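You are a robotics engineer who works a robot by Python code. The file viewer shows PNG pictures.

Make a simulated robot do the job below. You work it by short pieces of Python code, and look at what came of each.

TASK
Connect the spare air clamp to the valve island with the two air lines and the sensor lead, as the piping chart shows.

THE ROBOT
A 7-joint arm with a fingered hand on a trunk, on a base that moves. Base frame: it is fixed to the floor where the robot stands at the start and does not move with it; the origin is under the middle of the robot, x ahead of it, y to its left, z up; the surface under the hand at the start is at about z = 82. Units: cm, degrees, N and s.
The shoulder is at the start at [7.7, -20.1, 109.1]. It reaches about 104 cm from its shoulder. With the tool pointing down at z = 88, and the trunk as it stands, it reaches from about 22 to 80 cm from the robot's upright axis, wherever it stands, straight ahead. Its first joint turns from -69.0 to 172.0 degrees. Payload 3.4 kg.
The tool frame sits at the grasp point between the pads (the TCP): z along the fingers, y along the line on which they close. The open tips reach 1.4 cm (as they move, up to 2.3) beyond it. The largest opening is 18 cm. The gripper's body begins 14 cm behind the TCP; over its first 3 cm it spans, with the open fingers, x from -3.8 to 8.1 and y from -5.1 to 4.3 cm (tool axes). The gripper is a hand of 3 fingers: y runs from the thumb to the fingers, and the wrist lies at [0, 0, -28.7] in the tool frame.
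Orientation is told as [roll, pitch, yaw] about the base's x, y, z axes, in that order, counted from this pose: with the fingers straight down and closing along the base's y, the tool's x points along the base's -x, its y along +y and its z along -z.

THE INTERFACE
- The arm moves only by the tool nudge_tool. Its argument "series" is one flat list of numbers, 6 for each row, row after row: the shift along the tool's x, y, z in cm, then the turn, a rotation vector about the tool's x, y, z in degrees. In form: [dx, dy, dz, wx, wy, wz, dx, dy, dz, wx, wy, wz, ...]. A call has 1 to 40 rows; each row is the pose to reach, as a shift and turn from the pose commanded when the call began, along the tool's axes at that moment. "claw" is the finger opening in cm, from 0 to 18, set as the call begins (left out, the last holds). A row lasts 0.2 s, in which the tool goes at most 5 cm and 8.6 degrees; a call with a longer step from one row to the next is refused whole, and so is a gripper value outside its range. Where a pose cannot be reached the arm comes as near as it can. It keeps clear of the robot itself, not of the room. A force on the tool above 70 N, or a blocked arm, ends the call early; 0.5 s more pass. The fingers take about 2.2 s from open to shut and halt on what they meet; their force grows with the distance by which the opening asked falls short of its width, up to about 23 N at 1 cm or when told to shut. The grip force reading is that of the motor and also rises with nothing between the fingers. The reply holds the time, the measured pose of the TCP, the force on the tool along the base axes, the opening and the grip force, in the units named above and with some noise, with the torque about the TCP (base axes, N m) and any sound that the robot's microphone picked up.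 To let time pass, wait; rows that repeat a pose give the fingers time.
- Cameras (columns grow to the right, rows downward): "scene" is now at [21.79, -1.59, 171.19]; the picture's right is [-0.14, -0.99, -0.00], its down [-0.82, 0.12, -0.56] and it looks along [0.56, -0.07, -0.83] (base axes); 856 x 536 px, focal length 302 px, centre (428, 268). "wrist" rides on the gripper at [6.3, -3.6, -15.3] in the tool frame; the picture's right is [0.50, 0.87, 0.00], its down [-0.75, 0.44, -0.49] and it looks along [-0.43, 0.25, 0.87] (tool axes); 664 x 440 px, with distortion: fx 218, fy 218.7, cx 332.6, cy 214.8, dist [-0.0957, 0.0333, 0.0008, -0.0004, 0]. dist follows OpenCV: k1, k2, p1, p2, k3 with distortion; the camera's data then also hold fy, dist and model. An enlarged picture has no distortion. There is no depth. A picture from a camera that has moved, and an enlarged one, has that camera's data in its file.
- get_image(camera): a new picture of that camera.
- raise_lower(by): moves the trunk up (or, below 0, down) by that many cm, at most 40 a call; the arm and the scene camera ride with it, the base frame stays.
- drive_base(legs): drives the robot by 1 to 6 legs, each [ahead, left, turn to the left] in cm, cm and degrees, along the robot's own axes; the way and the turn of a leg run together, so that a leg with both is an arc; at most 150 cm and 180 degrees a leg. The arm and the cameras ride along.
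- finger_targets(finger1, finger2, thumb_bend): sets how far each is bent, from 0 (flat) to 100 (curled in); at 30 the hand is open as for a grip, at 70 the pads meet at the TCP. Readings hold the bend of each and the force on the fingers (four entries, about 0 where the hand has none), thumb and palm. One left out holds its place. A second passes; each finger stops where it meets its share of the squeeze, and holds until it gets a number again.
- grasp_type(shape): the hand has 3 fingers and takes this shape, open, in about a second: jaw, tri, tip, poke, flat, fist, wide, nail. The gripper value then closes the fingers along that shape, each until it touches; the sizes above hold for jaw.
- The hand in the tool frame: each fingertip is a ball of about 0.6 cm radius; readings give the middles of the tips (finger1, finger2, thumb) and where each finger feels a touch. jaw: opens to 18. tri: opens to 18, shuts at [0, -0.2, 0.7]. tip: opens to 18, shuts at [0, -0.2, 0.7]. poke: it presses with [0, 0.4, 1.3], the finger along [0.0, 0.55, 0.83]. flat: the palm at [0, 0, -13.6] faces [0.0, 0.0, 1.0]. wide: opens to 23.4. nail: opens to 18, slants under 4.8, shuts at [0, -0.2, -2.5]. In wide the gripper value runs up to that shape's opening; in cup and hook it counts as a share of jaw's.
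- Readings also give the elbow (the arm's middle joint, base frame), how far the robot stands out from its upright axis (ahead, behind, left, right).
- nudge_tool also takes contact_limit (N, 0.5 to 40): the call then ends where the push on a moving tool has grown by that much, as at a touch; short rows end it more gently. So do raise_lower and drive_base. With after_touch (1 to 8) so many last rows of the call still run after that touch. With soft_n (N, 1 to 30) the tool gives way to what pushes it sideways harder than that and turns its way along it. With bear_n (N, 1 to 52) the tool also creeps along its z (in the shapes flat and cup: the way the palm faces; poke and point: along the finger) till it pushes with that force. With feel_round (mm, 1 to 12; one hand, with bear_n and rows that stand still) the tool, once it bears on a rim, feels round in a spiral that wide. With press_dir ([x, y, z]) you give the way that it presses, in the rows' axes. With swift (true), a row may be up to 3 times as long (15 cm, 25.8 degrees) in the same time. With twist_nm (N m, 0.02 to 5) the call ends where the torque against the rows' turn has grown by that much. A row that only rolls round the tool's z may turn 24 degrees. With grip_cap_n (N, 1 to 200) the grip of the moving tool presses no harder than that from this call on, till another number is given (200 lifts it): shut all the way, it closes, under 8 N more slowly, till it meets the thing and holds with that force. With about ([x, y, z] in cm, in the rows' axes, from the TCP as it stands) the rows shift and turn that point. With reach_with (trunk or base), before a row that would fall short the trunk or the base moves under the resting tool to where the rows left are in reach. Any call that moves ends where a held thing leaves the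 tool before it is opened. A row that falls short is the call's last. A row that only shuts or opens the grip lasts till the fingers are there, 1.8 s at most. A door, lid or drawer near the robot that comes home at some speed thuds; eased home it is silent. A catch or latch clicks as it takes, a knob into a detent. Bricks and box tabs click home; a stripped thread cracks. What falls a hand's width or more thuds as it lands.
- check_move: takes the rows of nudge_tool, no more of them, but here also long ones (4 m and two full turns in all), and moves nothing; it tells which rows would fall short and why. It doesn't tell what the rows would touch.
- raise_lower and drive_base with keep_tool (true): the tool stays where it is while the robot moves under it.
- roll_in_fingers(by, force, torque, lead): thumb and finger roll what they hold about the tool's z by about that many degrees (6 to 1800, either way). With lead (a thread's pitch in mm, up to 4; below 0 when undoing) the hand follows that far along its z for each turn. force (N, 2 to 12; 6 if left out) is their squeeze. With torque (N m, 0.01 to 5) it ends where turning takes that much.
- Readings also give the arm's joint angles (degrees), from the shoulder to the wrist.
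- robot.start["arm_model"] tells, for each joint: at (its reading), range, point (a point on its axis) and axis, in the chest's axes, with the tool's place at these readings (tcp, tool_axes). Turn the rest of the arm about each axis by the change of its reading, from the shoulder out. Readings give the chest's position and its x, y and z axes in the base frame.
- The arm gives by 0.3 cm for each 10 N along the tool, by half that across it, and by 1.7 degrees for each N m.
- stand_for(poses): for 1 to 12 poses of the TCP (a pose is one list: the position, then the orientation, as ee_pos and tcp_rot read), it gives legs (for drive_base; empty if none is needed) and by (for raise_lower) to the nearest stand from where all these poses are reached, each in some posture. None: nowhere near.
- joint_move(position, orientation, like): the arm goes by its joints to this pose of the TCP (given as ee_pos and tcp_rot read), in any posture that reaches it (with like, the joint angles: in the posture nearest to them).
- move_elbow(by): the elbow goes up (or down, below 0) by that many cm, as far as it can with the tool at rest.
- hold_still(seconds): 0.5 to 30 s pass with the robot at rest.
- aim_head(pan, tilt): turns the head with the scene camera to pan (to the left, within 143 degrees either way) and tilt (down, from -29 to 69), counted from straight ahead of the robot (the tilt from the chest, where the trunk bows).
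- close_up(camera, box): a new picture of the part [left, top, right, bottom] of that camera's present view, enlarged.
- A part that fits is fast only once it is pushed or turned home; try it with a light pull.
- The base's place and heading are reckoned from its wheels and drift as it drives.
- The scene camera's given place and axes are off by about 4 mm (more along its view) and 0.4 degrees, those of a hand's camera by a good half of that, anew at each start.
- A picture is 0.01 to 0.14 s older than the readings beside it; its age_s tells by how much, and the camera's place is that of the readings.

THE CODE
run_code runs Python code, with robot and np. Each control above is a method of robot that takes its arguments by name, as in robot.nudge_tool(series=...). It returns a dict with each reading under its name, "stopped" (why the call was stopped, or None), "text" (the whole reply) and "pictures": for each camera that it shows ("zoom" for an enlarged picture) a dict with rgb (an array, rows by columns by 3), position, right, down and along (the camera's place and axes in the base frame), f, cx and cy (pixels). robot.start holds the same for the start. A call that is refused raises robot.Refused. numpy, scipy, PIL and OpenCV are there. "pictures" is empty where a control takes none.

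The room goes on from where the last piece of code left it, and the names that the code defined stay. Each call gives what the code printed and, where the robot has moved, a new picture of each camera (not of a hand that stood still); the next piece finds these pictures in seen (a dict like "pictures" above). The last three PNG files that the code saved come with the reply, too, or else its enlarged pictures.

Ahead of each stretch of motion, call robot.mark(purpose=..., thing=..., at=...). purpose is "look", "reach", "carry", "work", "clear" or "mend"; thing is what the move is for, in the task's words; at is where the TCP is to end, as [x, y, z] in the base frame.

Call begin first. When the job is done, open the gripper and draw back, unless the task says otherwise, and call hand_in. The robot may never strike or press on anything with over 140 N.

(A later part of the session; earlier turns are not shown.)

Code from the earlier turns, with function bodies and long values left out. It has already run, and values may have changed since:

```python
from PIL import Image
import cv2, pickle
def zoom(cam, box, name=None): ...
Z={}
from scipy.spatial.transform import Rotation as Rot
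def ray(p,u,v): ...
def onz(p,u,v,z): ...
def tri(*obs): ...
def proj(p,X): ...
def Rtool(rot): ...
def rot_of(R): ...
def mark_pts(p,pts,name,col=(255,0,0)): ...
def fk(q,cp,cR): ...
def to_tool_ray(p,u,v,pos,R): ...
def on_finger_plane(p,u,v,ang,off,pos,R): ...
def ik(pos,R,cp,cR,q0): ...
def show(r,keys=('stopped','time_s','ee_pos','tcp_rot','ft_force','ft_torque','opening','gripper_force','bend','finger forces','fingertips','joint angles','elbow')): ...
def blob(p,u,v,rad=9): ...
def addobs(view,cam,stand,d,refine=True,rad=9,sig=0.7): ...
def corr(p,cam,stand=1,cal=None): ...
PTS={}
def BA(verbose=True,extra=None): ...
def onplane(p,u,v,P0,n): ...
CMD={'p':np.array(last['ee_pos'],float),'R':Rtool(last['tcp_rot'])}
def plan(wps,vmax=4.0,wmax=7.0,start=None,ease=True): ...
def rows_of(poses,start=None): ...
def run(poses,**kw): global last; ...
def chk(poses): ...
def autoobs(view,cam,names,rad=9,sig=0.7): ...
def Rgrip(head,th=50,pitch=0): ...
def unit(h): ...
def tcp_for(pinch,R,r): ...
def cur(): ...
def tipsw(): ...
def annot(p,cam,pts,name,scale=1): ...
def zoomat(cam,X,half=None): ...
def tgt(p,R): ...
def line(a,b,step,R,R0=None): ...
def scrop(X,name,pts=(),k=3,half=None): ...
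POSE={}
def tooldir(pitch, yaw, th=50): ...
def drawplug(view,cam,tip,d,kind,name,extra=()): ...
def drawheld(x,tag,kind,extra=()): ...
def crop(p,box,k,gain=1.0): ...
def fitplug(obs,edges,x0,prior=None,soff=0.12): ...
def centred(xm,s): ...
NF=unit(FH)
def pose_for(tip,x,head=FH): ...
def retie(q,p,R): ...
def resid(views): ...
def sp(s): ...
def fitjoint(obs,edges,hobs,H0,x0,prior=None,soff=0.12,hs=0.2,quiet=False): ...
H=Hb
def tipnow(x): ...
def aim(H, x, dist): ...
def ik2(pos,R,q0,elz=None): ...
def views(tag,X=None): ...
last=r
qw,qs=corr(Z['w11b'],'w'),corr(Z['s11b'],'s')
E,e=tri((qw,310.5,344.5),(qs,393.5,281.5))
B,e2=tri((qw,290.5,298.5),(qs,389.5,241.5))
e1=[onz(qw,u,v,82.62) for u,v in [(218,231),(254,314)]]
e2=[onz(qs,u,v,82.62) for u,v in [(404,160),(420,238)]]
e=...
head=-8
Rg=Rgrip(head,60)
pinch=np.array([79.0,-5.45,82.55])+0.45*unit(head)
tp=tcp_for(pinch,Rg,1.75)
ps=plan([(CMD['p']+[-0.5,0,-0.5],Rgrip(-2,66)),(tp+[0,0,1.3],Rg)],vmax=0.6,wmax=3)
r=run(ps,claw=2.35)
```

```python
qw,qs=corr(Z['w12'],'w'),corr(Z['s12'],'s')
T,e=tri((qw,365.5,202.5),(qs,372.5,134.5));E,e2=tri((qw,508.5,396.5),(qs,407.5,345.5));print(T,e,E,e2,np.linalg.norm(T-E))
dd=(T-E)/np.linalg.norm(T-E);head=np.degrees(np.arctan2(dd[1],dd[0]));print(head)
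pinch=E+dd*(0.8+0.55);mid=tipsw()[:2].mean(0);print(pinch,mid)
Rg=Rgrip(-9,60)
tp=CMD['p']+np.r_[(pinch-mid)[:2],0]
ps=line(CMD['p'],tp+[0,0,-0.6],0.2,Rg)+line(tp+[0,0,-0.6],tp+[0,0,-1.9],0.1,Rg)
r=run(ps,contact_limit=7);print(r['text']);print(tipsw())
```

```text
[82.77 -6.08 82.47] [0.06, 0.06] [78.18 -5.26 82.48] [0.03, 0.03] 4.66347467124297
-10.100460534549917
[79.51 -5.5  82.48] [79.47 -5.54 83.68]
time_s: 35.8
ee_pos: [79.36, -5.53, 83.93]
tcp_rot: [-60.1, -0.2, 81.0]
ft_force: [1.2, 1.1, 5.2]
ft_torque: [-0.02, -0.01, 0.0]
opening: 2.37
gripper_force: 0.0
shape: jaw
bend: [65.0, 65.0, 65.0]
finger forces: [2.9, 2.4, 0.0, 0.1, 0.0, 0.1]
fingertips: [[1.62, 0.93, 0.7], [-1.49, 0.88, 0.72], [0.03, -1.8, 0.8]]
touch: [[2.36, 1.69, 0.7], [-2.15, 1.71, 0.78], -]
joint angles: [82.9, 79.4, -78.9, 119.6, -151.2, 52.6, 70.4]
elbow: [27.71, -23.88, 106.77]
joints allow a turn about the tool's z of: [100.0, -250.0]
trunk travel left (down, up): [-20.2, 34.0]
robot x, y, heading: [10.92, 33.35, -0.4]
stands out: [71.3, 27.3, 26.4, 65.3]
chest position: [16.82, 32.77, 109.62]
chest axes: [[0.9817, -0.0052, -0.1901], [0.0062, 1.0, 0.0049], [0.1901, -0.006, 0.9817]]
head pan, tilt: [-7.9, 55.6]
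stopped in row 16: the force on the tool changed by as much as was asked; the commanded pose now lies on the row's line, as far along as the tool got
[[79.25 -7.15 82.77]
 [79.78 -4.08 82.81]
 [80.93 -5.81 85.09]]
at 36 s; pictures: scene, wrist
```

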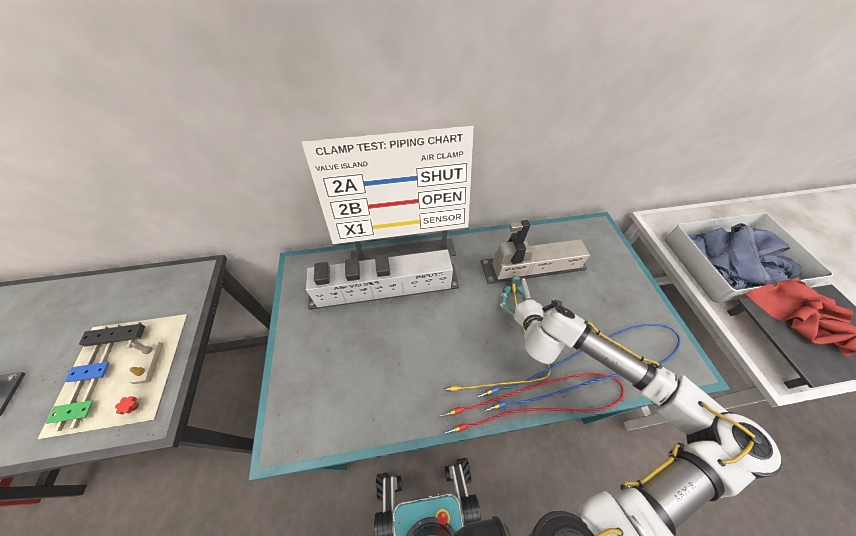

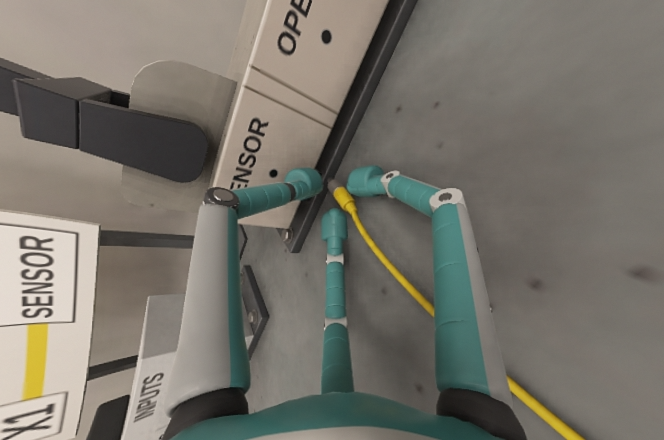

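```python
Rg=Rgrip(-9.5,49)
ball=np.array([79.47,-5.5,82.70]);bt=np.array([0,0.9,0.71])
def at_ball(ball,R): return (np.array(ball)-R@bt,R)
ps=[at_ball(ball+[0,0,0.25],Rgrip(-9.2,57)),at_ball(ball+[0,0,0.3],Rgrip(-9.4,53)),at_ball(ball+[0,0,0.25],Rg)]
ps+=[at_ball(ball+[0,0,z],Rg) for z in (0.1,-0.05,-0.15,-0.25,-0.3,-0.3,-0.3)]
r=run(ps);print(r['text']);print(tipsw())
```

```text
time_s: 38.2
ee_pos: [79.41, -5.48, 83.76]
tcp_rot: [-49.3, 0.1, 80.3]
ft_force: [-1.2, -0.1, 8.9]
mean force: [-1.28, -0.5, 8.54]
ft_torque: [-0.02, 0.0, 0.03]
opening: 2.3
gripper_force: 0.1
shape: jaw
bend: [65.0, 65.0, 65.0]
finger forces: [4.4, 4.4, 0.1, 0.0, 0.0, 0.0]
fingertips: [[1.61, 0.7, 0.59], [-1.47, 0.76, 0.75], [0.03, -1.8, 0.8]]
touch: [[1.41, 1.02, 1.51], [-1.28, 1.05, 1.37], -]
joint angles: [86.8, 76.4, -77.4, 112.8, -133.2, 58.3, 56.8]
elbow: [30.1, -23.28, 106.81]
joints allow a turn about the tool's z of: [120.0, -230.0]
trunk travel left (down, up): [-20.2, 34.0]
robot x, y, heading: [10.92, 33.35, -0.4]
stands out: [71.5, 27.3, 26.4, 64.7]
chest position: [16.74, 32.9, 109.71]
chest axes: [[0.9819, -0.0053, -0.1894], [0.0063, 1.0, 0.0049], [0.1894, -0.0061, 0.9819]]
head pan, tilt: [-7.9, 55.6]
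[[79.13 -7.07 82.85]
 [79.73 -4.05 82.69]
 [81.16 -5.81 84.6 ]]
at 38 s; pictures: scene, wrist
```

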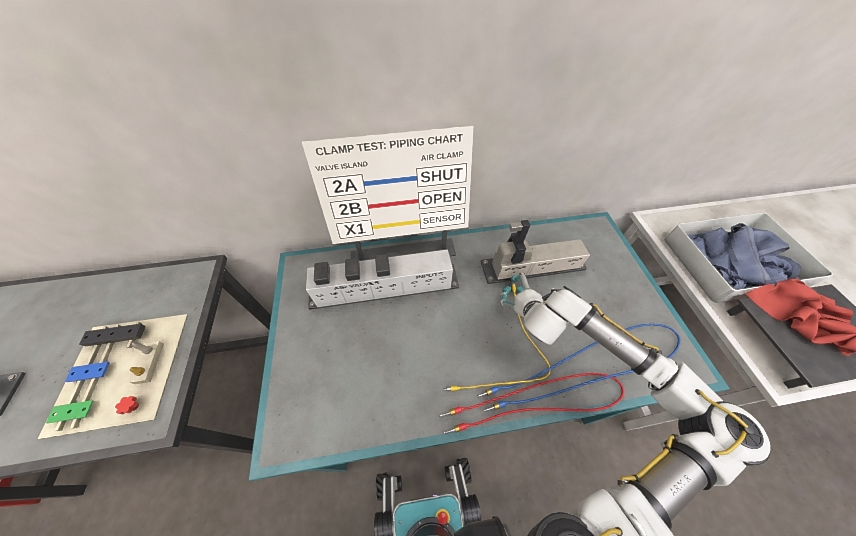

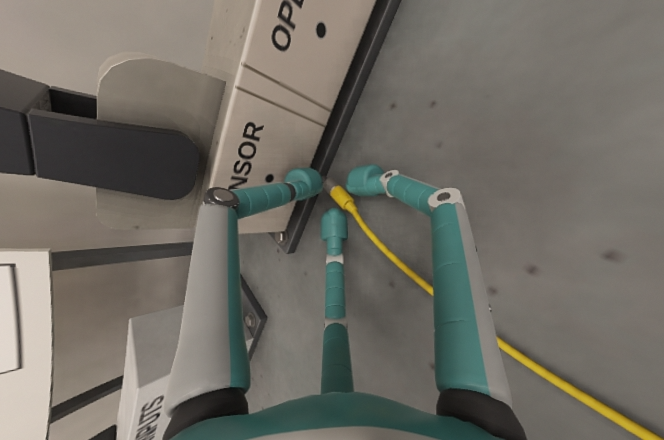

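```python
r=robot.finger_targets(finger1=73,finger2=73);last=r;print(r['text']);print(tipsw())
def normals(r=None):
    r=r or last;p,R=cur()
    for t,c in zip(r['fingertips'],r.get('touch') or []):
        if isinstance(c,(list,tuple,np.ndarray)): print(' offset (world)',R@(np.array(c)-np.array(t)))
normals();views('13',ball)
```

```text
time_s: 39.1
ee_pos: [79.33, -5.28, 83.52]
tcp_rot: [-49.0, 0.2, 80.3]
ft_force: [-2.0, 0.7, 2.2]
mean force: [-2.34, 0.02, 3.69]
ft_torque: [0.01, -0.03, -0.02]
opening: 0.96
gripper_force: 6.2
shape: fingers
bend: [69.0, 68.0, 65.0]
finger forces: [6.2, 6.3, 0.0, 0.0, 0.0, 0.0]
fingertips: [[1.08, 0.39, 0.5], [-0.98, 0.42, 0.65], [0.03, -1.8, 0.8]]
touch: [[0.6, 0.48, 0.73], [-0.73, 0.5, 0.74], -]
joint angles: [86.6, 76.4, -77.6, 112.8, -133.2, 58.1, 56.9]
elbow: [29.92, -23.58, 107.19]
trunk travel left (down, up): [-20.2, 34.0]
robot x, y, heading: [10.92, 33.36, -0.4]
stands out: [71.4, 27.3, 26.4, 64.8]
chest position: [16.76, 32.81, 109.64]
chest axes: [[0.9817, -0.0051, -0.1902], [0.0062, 1.0, 0.0052], [0.1902, -0.0063, 0.9817]]
head pan, tilt: [-7.9, 55.6]
[[79.27 -6.37 82.9 ]
 [79.71 -4.35 82.77]
 [81.08 -5.61 84.35]]
 offset (world) [ 0.19  0.45 -0.22]
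 offset (world) [-0.03 -0.25 -0.12]
at 39 s; pictures: scene, wrist, a.png, b.png
```

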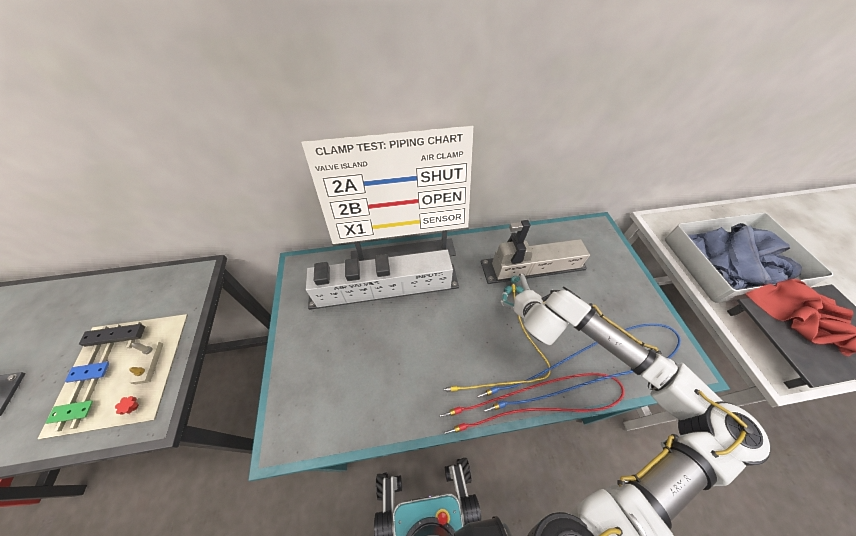

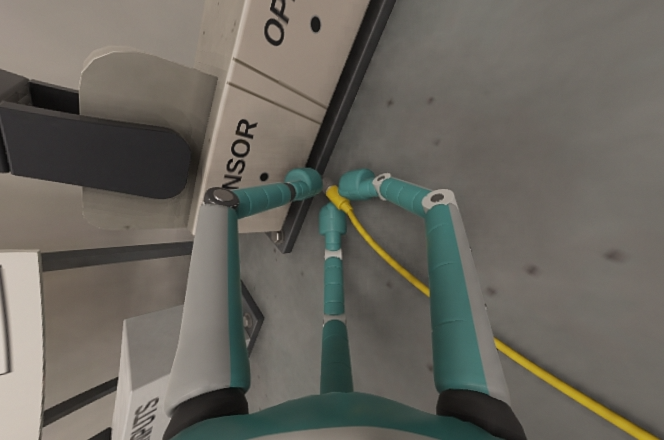

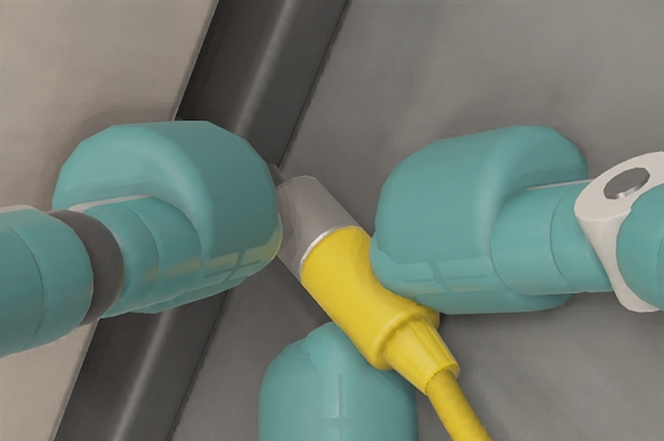

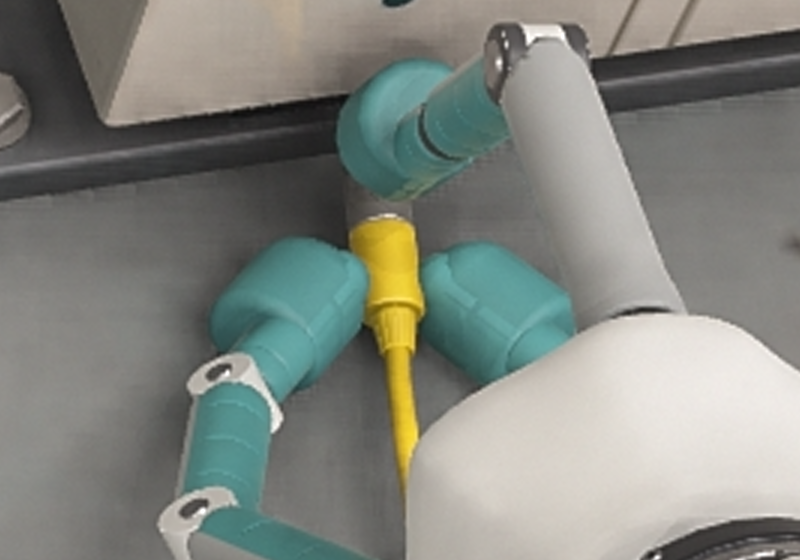

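```python
x1=np.r_[np.array([0,0.38,0.62])+3.35*tooldir(0,0,49),1.0,0]
pp,Rp=pose_for(H-1.5*NF,x1);print(pp)
ps=plan([(CMD['p']+[-0.6,0.1,0.8],Rgrip(-9,49)),(pp+[-0.1,0,-1.2],Rgrip(-2,49)),(pp,Rp)],vmax=1.2,wmax=3)
robot.mark(purpose='carry',thing='sensor lead',at=list(pp))
r=run(ps);show(r);normals();views('14',tipnow(x1))
```

```text
[77.45 -5.25 88.48]
stopped : None
time_s : 40.9
ee_pos : [77.51, -5.26, 88.16]
tcp_rot : [-48.6, 0.1, 90.2]
ft_force : [0.6, 0.6, 0.2]
ft_torque : [0.01, -0.01, 0.02]
opening : 1.11
gripper_force : 4.4
bend : [68.0, 68.0, 65.0]
finger forces : [4.5, 4.5, 0.1, 0.0, 0.1, 0.0]
fingertips : [[0.96, 0.55, 0.64], [-1.01, 0.52, 0.53], [0.03, -1.8, 0.8]]
joint angles : [88.8, 83.0, -74.9, 113.2, -118.3, 52.3, 38.3]
elbow : [25.84, -24.69, 108.53]
 offset (world) [0.02 0.41 0.06]
 offset (world) [ 0.09 -0.45  0.02]
at 41 s; pictures: scene, wrist, a.png, b.png
```

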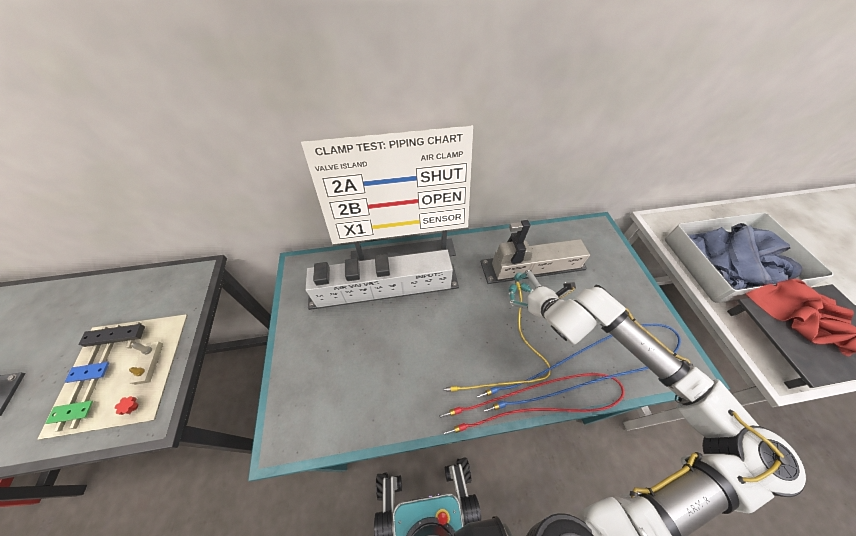

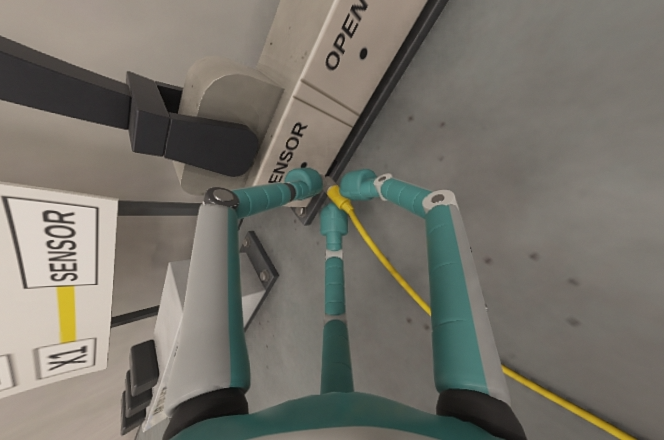

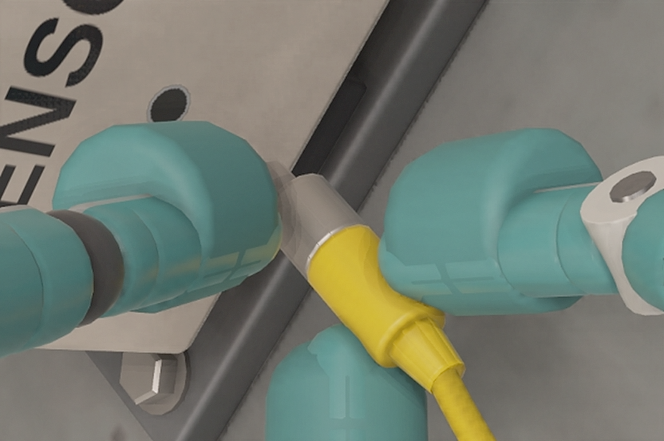

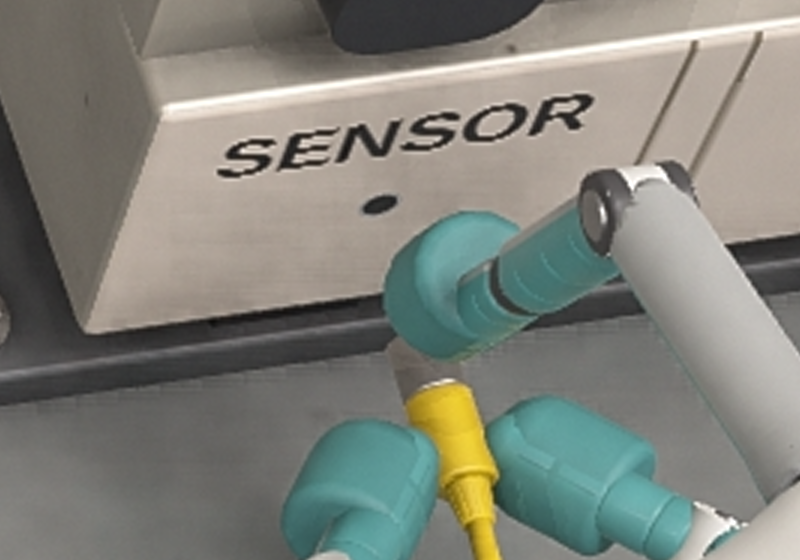

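```python
r=robot.finger_targets(finger1=90,finger2=90,thumb_bend=66);last=r;print(r['text']);normals();views('15',tipnow(x1))
```

```text
time_s: 41.7
ee_pos: [77.52, -5.28, 88.16]
tcp_rot: [-48.6, 0.1, 90.1]
ft_force: [-0.7, -0.4, 0.4]
mean force: [-0.1, -0.08, -0.14]
ft_torque: [0.0, 0.02, -0.02]
opening: 0.42
gripper_force: 8.1
shape: fingers
bend: [69.0, 70.0, 66.0]
finger forces: [8.2, 7.8, 0.1, 0.0, 0.1, 0.0]
fingertips: [[1.01, 0.04, 0.53], [-0.98, -0.01, 0.52], [0.05, -1.6, 0.82]]
touch: [[0.55, 0.05, 0.6], [-0.61, 0.14, 0.52], -]
joint angles: [88.8, 83.1, -74.9, 113.2, -118.3, 52.2, 38.3]
elbow: [25.84, -24.69, 108.53]
trunk travel left (down, up): [-20.2, 34.0]
robot x, y, heading: [10.92, 33.36, -0.4]
stands out: [69.2, 27.3, 26.3, 65.7]
chest position: [16.83, 32.77, 109.51]
chest axes: [[0.9816, -0.0051, -0.1907], [0.0063, 1.0, 0.0058], [0.1907, -0.0069, 0.9816]]
head pan, tilt: [-7.9, 55.6]
 offset (world) [ 0.05  0.46 -0.05]
 offset (world) [-0.1  -0.37 -0.11]
at 42 s; pictures: scene, wrist, a.png, b.png
```

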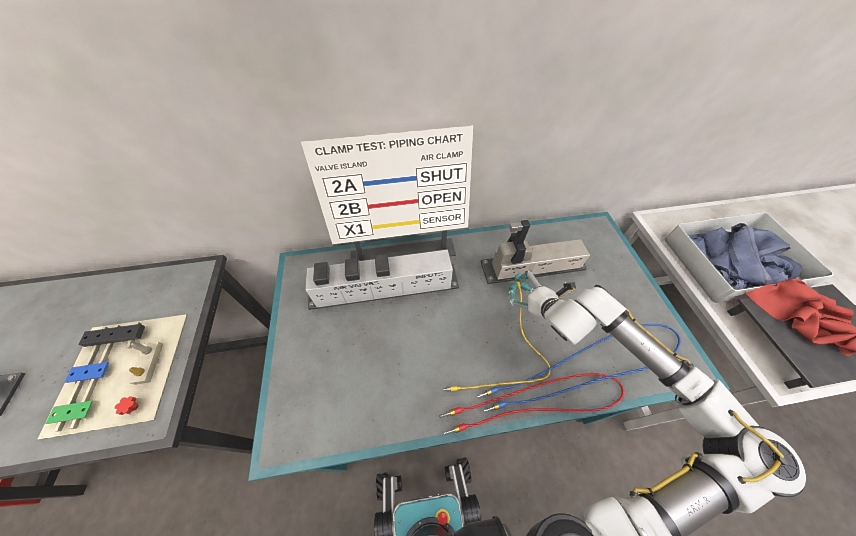

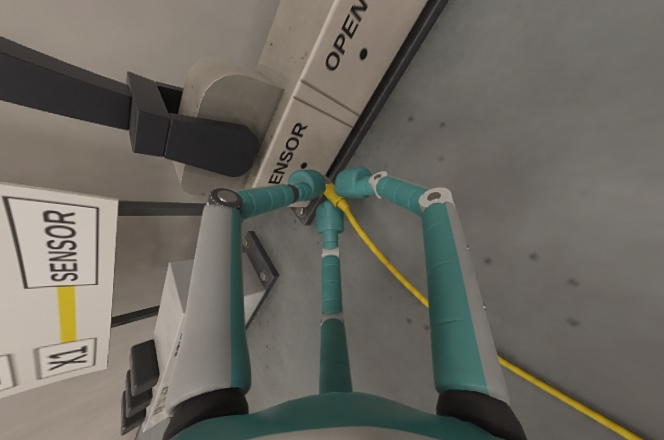

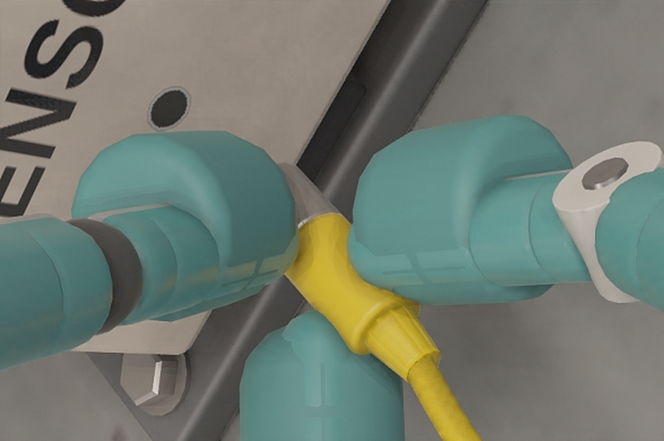

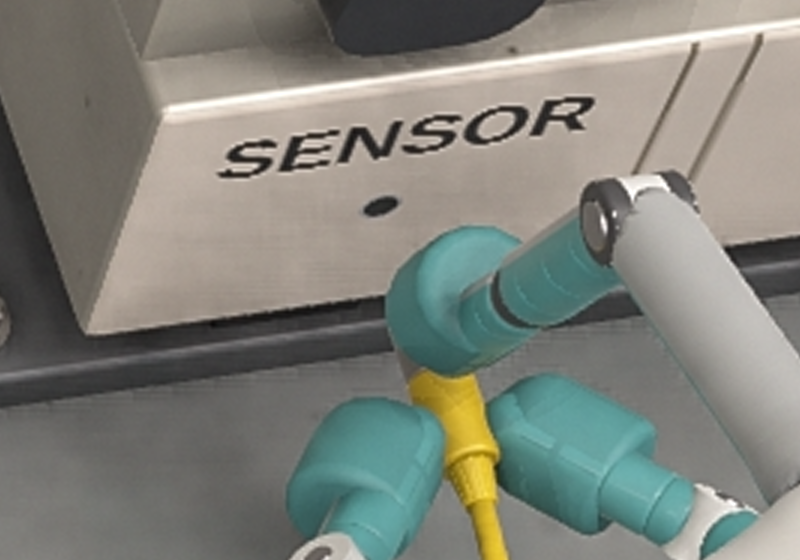

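```python
def gridsave(p,name,step=50):
    im=p['rgb'].copy()
    for x in range(0,im.shape[1],step):
        for y in range(0,im.shape[0],step): cv2.circle(im,(x,y),1,(255,0,0),-1)
    Image.fromarray(im).save(name)
Z['w15c']=crop(Z['w15'],(240,140,480,420),3,1.15);gridsave(Z['w15c'],'a.png')
Z['s15c']=crop(Z['s15'],(340,300,560,560),3,1.0);gridsave(Z['s15c'],'b.png')
print(blob(Z['w15'],170,108,32),blob(Z['s15'],380,206,28))
```

```text
(np.float64(168.52582529960796), np.float64(108.33207946761165)) (np.float64(380.51391656034195), np.float64(206.10857061988233))
at 42 s; pictures: a.png, b.png
```

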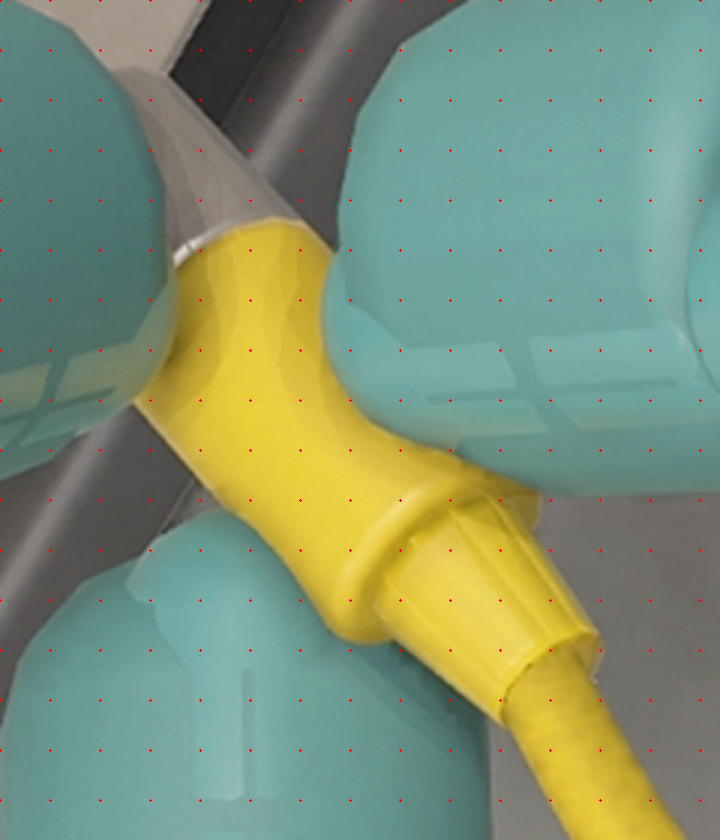

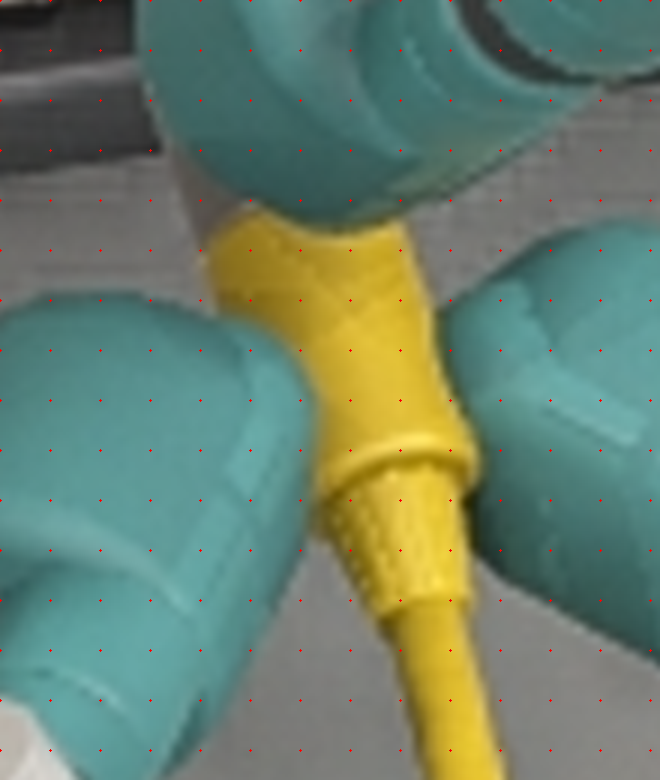

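```python
def mk(tag,wc,wb,we,sc,sb,se,hw,hs,kind='y',wv=None,sv=None):
    rc,rb,L=(.57,.59,4.76) if kind=='y' else (.84,.86,6.8)
    wv=wv or 'w'+tag+'c';sv=sv or 's'+tag+'c'
    obs=([(wv,'w',tag,L,*we,.03)] if we else [])+([(sv,'s',tag,L,*se,.04)] if se else [])
    edges=[(wv,'w',tag,rc,*u,.02) for u in wc]+[(wv,'w',tag,rb,*u,.02) for u in wb]+[(sv,'s',tag,rc,*u,.03) for u in sc]+[(sv,'s',tag,rb,*u,.03) for u in sb]
    hobs=([('w'+tag,'w',tag,*hw,.015)] if hw else [])+([('s'+tag,'s',tag,*hs,.02)] if hs else [])
    return obs,edges,hobs
o,e,h=mk('15',[(170,77),(250,166)],[(330,252),(137,405),(215,497),(333,630)],(549,681),[(165,155),(195,235)],[(205,262),(222,310),(312,520),(403,222),(435,315),(478,455)],(422,612),(168.5,108.3),(380.5,206.1))
x15,H15=fitjoint(o,e,h,H,x1)
drawheld(x15,'15','y',[H15])
d=tooldir(*x15[3:]);bm=np.array(last['fingertips'])[:2].mean(0);print('pinch s',(x15[:3]-bm)@d,'perp',(x15[:3]-bm)-((x15[:3]-bm)@d)*d)
```

```text
fit [ 0.1  -2.04  3.21  1.38 -1.67 82.66 -5.27 87.92 -0.01  0.17] 
res [-0.  -0.1  1.1 -0.2  0.4  0.1 -0.8  0.   0.2 -0.5  0.7  0.2 -0.6 -0.7 -4.1 -0.1 -0.2 -1.2  0.2  0.2  0.1 -0.2 -0.1  1.4  0.7 -0.3  0.6]
hole - tip [1.38 0.11 0.35] sd [0.05 0.03 0.06] axis heading -1.6 pitch -0.0 sd [1.06 0.49]
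pinch s 3.371866905948286 perp [-0.01  0.17  0.15]
at 42 s; pictures: a.png, b.png
```

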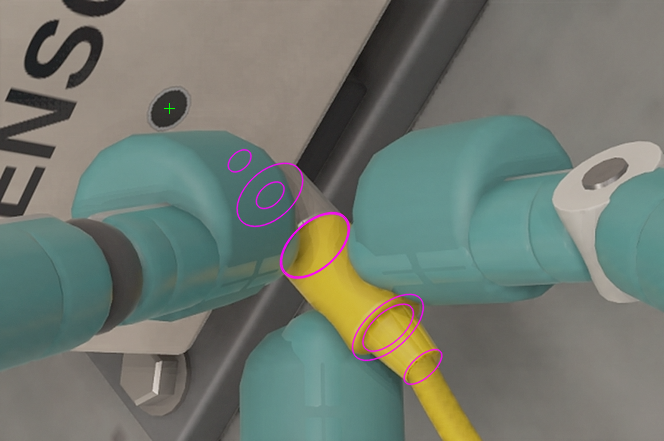

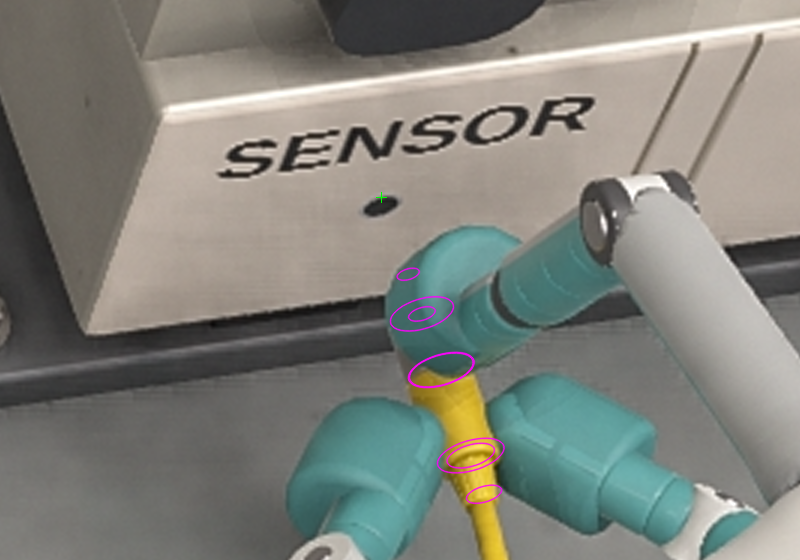

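```python
def wzoom(X,tag,name=None):
    p,R=POSE[tag];full=retie(dict(robot.get_image(camera='wrist')['pictures']['wrist']),p,R)
    u=proj(corr(full,'w'),X);x=np.clip(u[0],56,608);y=np.clip(u[1],37,403)
    z=retie(zoom('wrist',[float(x-55.5),float(y-37),float(x+55.5),float(y+37)]),p,R)
    if name: Image.fromarray(z['rgb']).save(name)
    return z
def refhole(X,tag,H):
    z=wzoom(X,tag);q=corr(z,'w');u=blob(z,*proj(q,X),45)
    return onplane(q,u[0]+.5,u[1]+.5,H,NF)
REF=refhole(PTS['OPEN'],'15',H15);print(REF,REF-H15)
def moveto_tip(x,tipgoal,dgoal=None):
    """relative correction: command pose that takes the held tip to tipgoal and its axis to dgoal"""
    p,R=cur();d=R@tooldir(x[3],x[4]);dR=np.eye(3)
    if dgoal is not None:
        ax=np.cross(d,dgoal);dR=Rot.from_rotvec(ax).as_matrix()
    Rc=dR@CMD['R'];tipc=CMD['p']+CMD['R']@x[:3]+(tipgoal-(p+R@x[:3]))
    return tipc-Rc@x[:3],Rc
a=moveto_tip(x15,H15-1.0*NF,NF);b=moveto_tip(x15,H15-0.35*NF,NF)
ps=plan([a],vmax=0.25,wmax=1,ease=False)+line(a[0],b[0],0.22,b[1])
robot.mark(purpose='work',thing='sensor lead into SENSOR',at=list(b[0]+1.35*NF))
r=run(ps,contact_limit=3);show(r);print('by readings',H15-tipnow(x15))
views('16',tipnow(x15));drawheld(x15,'16','y',[H15])
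print('ref shift',refhole(REF,'16',H15)-REF)
```

```text
[ 82.74 -15.24  87.92] [ 0.09 -9.97  0.01]
stopped : None
time_s : 43.3
ee_pos : [78.53, -5.16, 88.53]
tcp_rot : [-49.0, 0.0, 92.7]
ft_force : [-0.3, -0.1, -0.2]
ft_torque : [-0.01, 0.01, -0.02]
opening : 0.42
gripper_force : 8.0
bend : [69.0, 70.0, 66.0]
finger forces : [8.0, 7.8, 0.0, 0.0, 0.3, 0.0]
fingertips : [[1.01, 0.04, 0.53], [-0.98, -0.01, 0.52], [0.05, -1.6, 0.82]]
joint angles : [88.7, 82.5, -74.7, 110.6, -115.1, 50.1, 33.1]
elbow : [26.26, -24.42, 108.43]
by readings [ 0.37 -0.19 -0.05]
ref shift [-0.    0.05 -0.02]
at 43 s; pictures: scene, wrist, a.png, b.png
```

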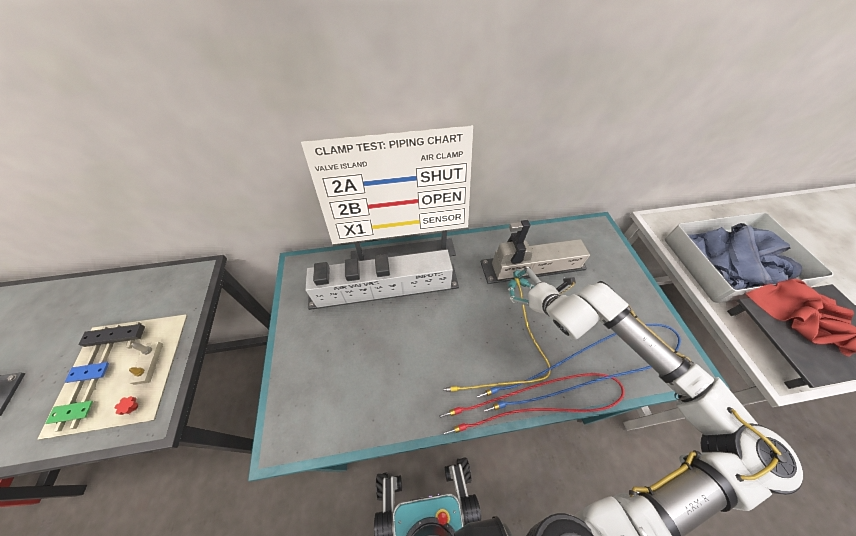

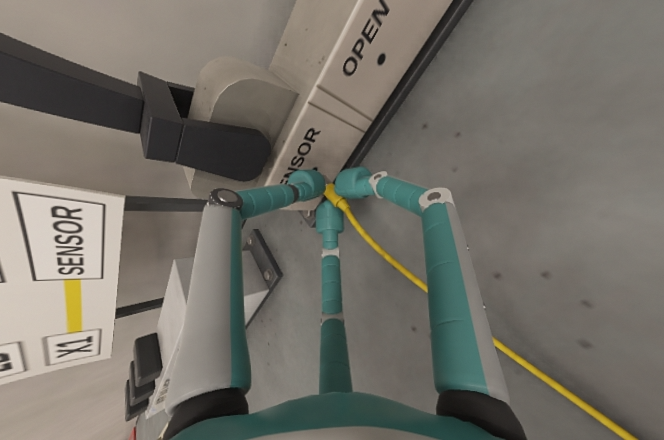

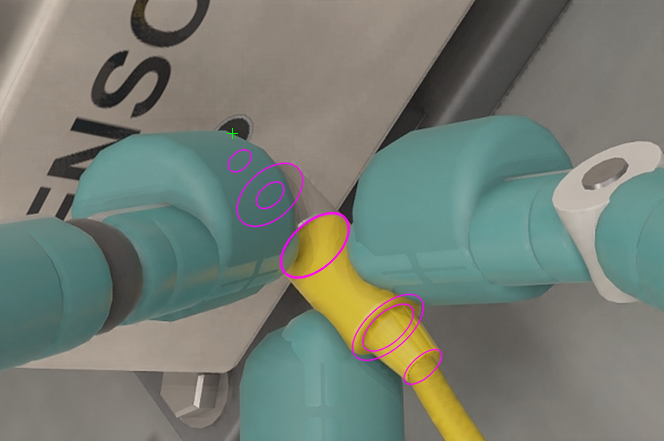

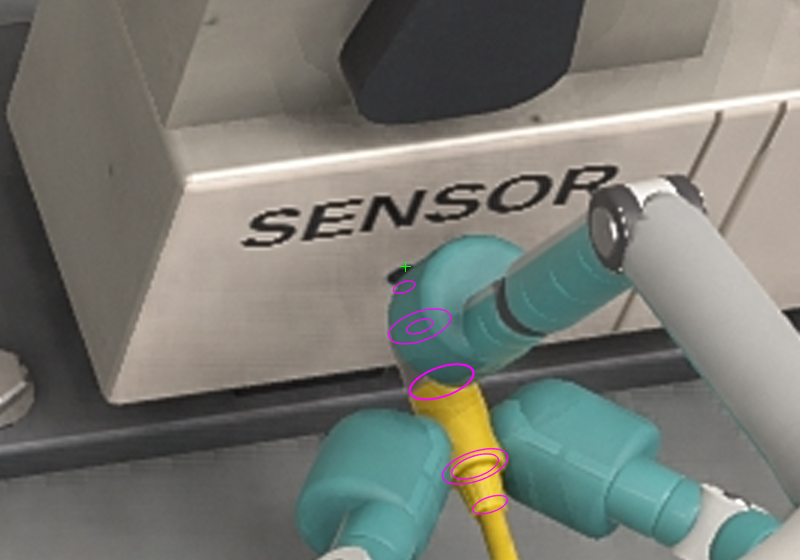

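```python
Hs=H15+np.array([0,0.04,-0.01])
def step_in(H,x,depth,limit=5,stepl=0.12,hold=2,lat=True):
    g=moveto_tip(x,H+depth*NF)
    if not lat: g=(CMD['p']+NF*((g[0]-CMD['p'])@NF),g[1])
    ps=line(CMD['p'],g[0],stepl,g[1])+[g]*hold
    r=run(ps,contact_limit=limit)
    print('stopped',r['stopped'],'| tip-hole',tipnow(x)-H,'| F',r.get('mean force',r['ft_force']),'| fingers',r['finger forces'],r['fingertips'],r.get('sound'))
    for l in r['text'].split('\n'):
        if 'sound' in l or 'heard' in l or 'click' in l: print(l)
    return r
r=step_in(Hs,x15,-0.12,limit=3)
e=tipnow(x15)-Hs
if abs(e[1])<0.12 and abs(e[2])<0.12:
    r=step_in(Hs,x15,0.35,limit=4);normals()
views('17',tipnow(x15));drawheld(x15,'17','y',[H15])
```

```text
stopped None | tip-hole [-0.36 -0.17  0.01] | F [-0.23, -0.34, -0.25] | fingers [8.0, 7.8, 0.1, 0.1, 0.2, 0.1] [[1.01, 0.04, 0.53], [-0.98, -0.01, 0.52], [0.05, -1.6, 0.82]] None
at 45 s; pictures: scene, wrist, a.png, b.png
```

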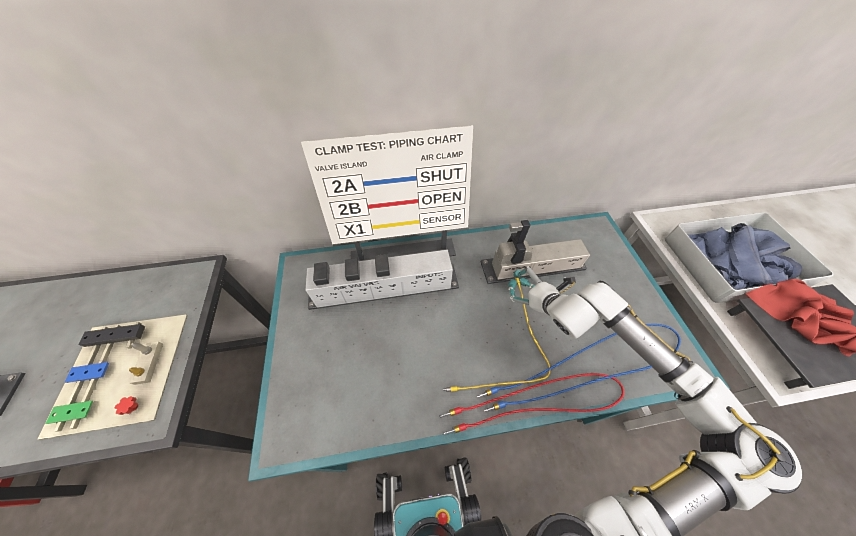

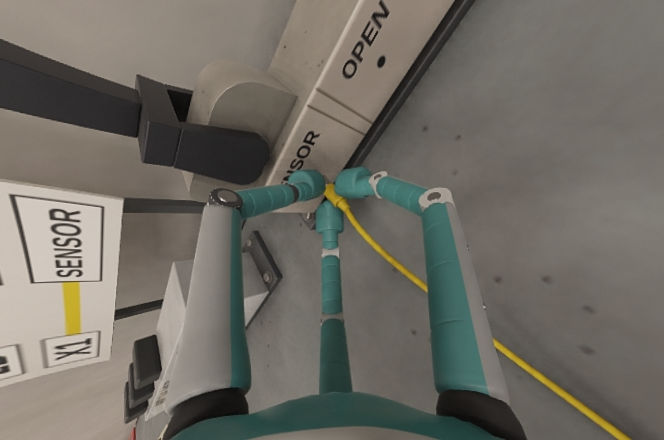

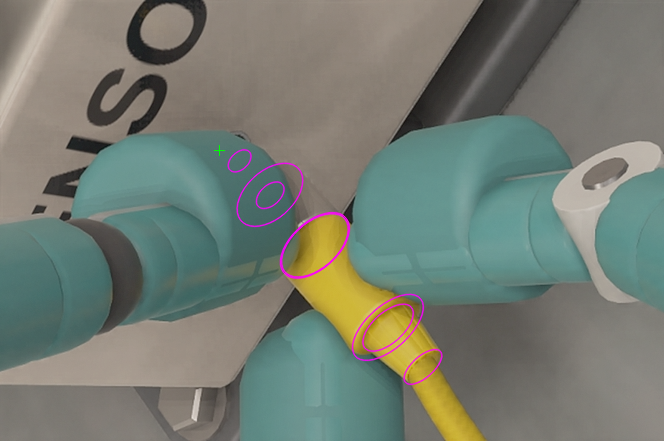

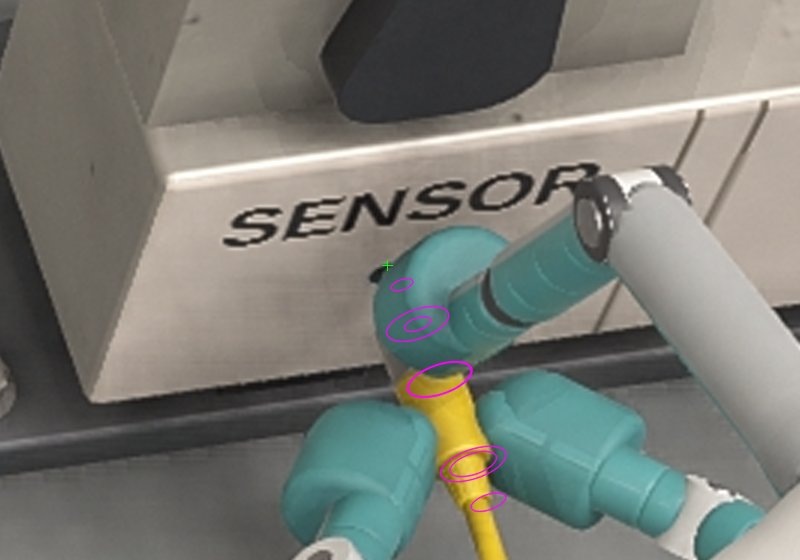

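```python
def facemask(p):
    im=p['rgb'].astype(int);r_,g,b=im[...,0],im[...,1],im[...,2]
    col=((g-r_>8)|(r_-b>55)|(b-r_>25)).astype(np.uint8)
    col=cv2.morphologyEx(col,cv2.MORPH_OPEN,np.ones((5,5)))
    return cv2.dilate(col,np.ones((9,9)))==0
def rectify(p,cam,H,yr,zr,res=60):
    q=corr(p,cam);sv=np.array([-NF[1],NF[0],0])
    ys=np.arange(yr[1],yr[0],-1/res);zs=np.arange(zr[1],zr[0],-1/res)
    X=H+ys[None,:,None]*sv+zs[:,None,None]*np.array([0,0,1.])
    v=X-q['position'];z=v@q['along']
    mx=(q['cx']+q['f']*(v@q['right'])/z-.5).astype(np.float32);my=(q['cy']+q['f']*(v@q['down'])/z-.5).astype(np.float32)
    g=cv2.remap(p['rgb'],mx,my,cv2.INTER_LINEAR);m=cv2.remap(facemask(p).astype(np.uint8),mx,my,cv2.INTER_NEAREST)
    return g,m
def faceshift(pa,pb,H,yr=(-3,3),zr=(-2,3),res=60,cam='w',name=None):
    """apparent shift (side, up) in cm of the face in view b against view a"""
    ga,ma=rectify(pa,cam,H,yr,zr,res);gb,mb=rectify(pb,cam,H,yr,zr,res)
    def hp(g,m):
        g=g.astype(np.float32).mean(2);m=m.astype(np.float32)
        bg=cv2.GaussianBlur(g*m,(0,0),res*.5)/(cv2.GaussianBlur(m,(0,0),res*.5)+1e-4)
        return cv2.GaussianBlur((g/(bg+1)-1),(0,0),1.2)*m,m
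    a,ma=hp(ga,cv2.erode(ma,np.ones((7,7))));b,mb=hp(gb,cv2.erode(mb,np.ones((7,7))))
    k=int(res*.6);pad=lambda z:cv2.copyMakeBorder(z,k,k,k,k,cv2.BORDER_CONSTANT,value=0)
    cc=lambda u,v:cv2.matchTemplate(pad(u),v,cv2.TM_CCORR)
    sc=cc(b,a)/np.sqrt(np.maximum(cc(b*b,ma)*cc(mb,a*a),1e-6))
    j,i=np.unravel_index(sc.argmax(),sc.shape)
    if name: Image.fromarray(np.hstack([ga*ma[...,None].astype(np.uint8),gb*mb[...,None].astype(np.uint8)])).save(name)
    return np.array([-(i-k)/res,-(j-k)/res]),float(sc.max())
def sceneshift(pa,pb,Xa,Xb,hw=45):
    """measured minus predicted image shift (cm, along right/down) of what lies at Xa in view a and is expected at Xb in view b"""
    qa,qb=corr(pa,'s'),corr(pb,'s');ua=proj(qa,Xa);ub=proj(qb,Xb);ia=np.round(ua).astype(int);ib=np.round(ub).astype(int);k=35
    A=pa['rgb'][max(0,ia[1]-hw):ia[1]+hw,ia[0]-hw:ia[0]+hw];B=cv2.copyMakeBorder(pb['rgb'],200,200,200,200,cv2.BORDER_REPLICATE)[200+ib[1]-hw-k:200+ib[1]+hw+k,200+ib[0]-hw-k:200+ib[0]+hw+k]
    sc=cv2.matchTemplate(B,A,cv2.TM_CCOEFF_NORMED);j,i=np.unravel_index(sc.argmax(),sc.shape)
    d=np.array([i-k,j-k])+(ib-ub)-(ia-ua)
    return d*((Xb-qb['position'])@qb['along'])/qb['f'],float(sc.max())
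def truecorr(ref,tag,x,H,stext=None,yr=(-3,3),zr=(-2,3),sp=3.8):
    """translation to add to the reading of view tag so that it agrees with view ref"""
    s,c=faceshift(Z['w'+ref],Z['w'+tag],H,yr,zr,name='c.png')
    q=corr(Z['w'+tag],'w');e=H-q['position'];e/=e@NF;sv=np.array([-NF[1],NF[0],0]);zv=np.array([0,0,1.])
    A=[sv-(e@sv)*NF,zv-(e@zv)*NF];b=list(-s);w=[.02,.02]
    d=tooldir(x[3],x[4]);Xa=POSE[ref][0]+POSE[ref][1]@(x[:3]-sp*d);Xb=POSE[tag][0]+POSE[tag][1]@(x[:3]-sp*d)
    s1,c1=sceneshift(Z['s'+ref],Z['s'+tag],Xa,Xb)
    T=H+(stext if stext is not None else np.array([0,1.5,2.]));s2,c2=sceneshift(Z['s'+ref],Z['s'+tag],T,T)
    qs=corr(Z['s'+tag],'s');v=Xb-qs['position'];z=v@qs['along']
    A+=[qs['right']-(v@qs['right'])/z*qs['along'],qs['down']-(v@qs['down'])/z*qs['along']];b+=list(s1-s2);w+=[.03,.03]
    A=np.array(A);b=np.array(b);w=np.array(w);dl=np.linalg.lstsq(A/w[:,None],b/w,rcond=None)[0]
    print('wrist',s,round(c,2),'scene',s1,round(c1,2),s2,round(c2,2),'corr',dl,'resid',A@dl-b)
    return dl
for t in ('16','17'):
    dl=truecorr('15',t,x15,H15);print(t,'tip-hole',POSE[t][0]+POSE[t][1]@x15[:3]+dl-H15)
```

```text
wrist [ 0.05 -0.02] 0.98 scene [ 0.04 -0.03] 0.98 [-0.01  0.  ] 0.97 corr [ 0.01 -0.05  0.01] resid [-0.    0.   -0.    0.01]
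16 tip-hole [-0.35  0.14  0.06]
wrist [ 0.02 -0.15] 0.95 scene [-0.2  -0.17] 0.98 [-0.  0.] 0.9 corr [ 0.24  0.11 -0.09] resid [-0.01  0.01 -0.01  0.04]
17 tip-hole [-0.12 -0.03 -0.09]
at 45 s; pictures: c.png
```

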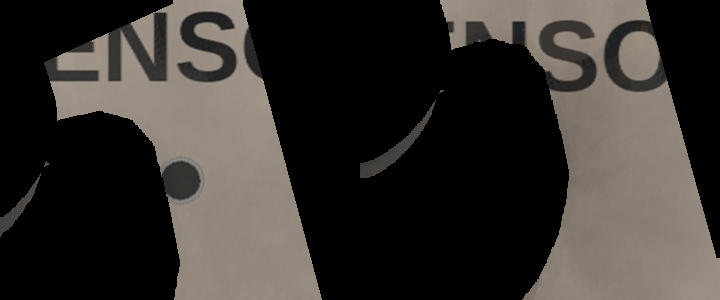

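```python
def push(dv,limit=5,stepl=0.12,hold=3,**kw):
    g=(CMD['p']+np.array(dv,float),CMD['R']);c0=CMD['p'].copy();R0=CMD['R']
    ps=line(c0,g[0],stepl,g[1])+[g]*hold
    r=run(ps,contact_limit=limit,**kw) if limit else run(ps,**kw)
    if r['stopped']:
        t=np.clip((np.array(r['ee_pos'])-c0)@(g[0]-c0)/np.sum((g[0]-c0)**2),0,1);CMD.update(p=c0+t*(g[0]-c0),R=R0)
    print('stopped',r['stopped'],'| F',r.get('mean force',r['ft_force']),'| fingers',r['finger forces'],r['fingertips'])
    for l in r['text'].split('\n'):
        if 'sound' in l or 'heard' in l or 'click' in l: print(l)
    return r
def check(ref,tag,x,H,**kw):
    views(tag,tipnow(x));dl=truecorr(ref,tag,x,H,**kw);e=POSE[tag][0]+POSE[tag][1]@x[:3]+dl-H;print('tip-hole if no give',e);return e
r=push([0.1,0.03,0.07],limit=3,hold=0);r=push([0.4,0,0],limit=4.5);normals()
e=check('15','18',x15,H15)
```

```text
stopped None | F [0.8, 0.7, -0.6] | fingers [8.0, 7.8, 0.0, 0.0, 0.2, 0.0] [[1.01, 0.04, 0.53], [-0.98, -0.01, 0.52], [0.05, -1.6, 0.82]]
stopped None | F [-2.98, -0.14, -0.26] | fingers [8.5, 8.1, 0.1, 0.0, 0.0, 0.1] [[1.04, 0.21, 0.48], [-0.87, 0.07, 0.48], [0.05, -1.6, 0.82]]
 offset (world) [ 0.14  0.47 -0.07]
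 offset (world) [-0.02 -0.35 -0.19]
wrist [ 0.15 -0.13] 0.92 scene [ 0.01 -0.02] 0.98 [ 0.01 -0.01] 0.84 corr [ 0.13 -0.07 -0.04] resid [ 0.01 -0.02  0.02 -0.1 ]
tip-hole if no give [0.26 0.04 0.01]
at 47 s; pictures: scene, wrist, a.png, b.png, c.png
```

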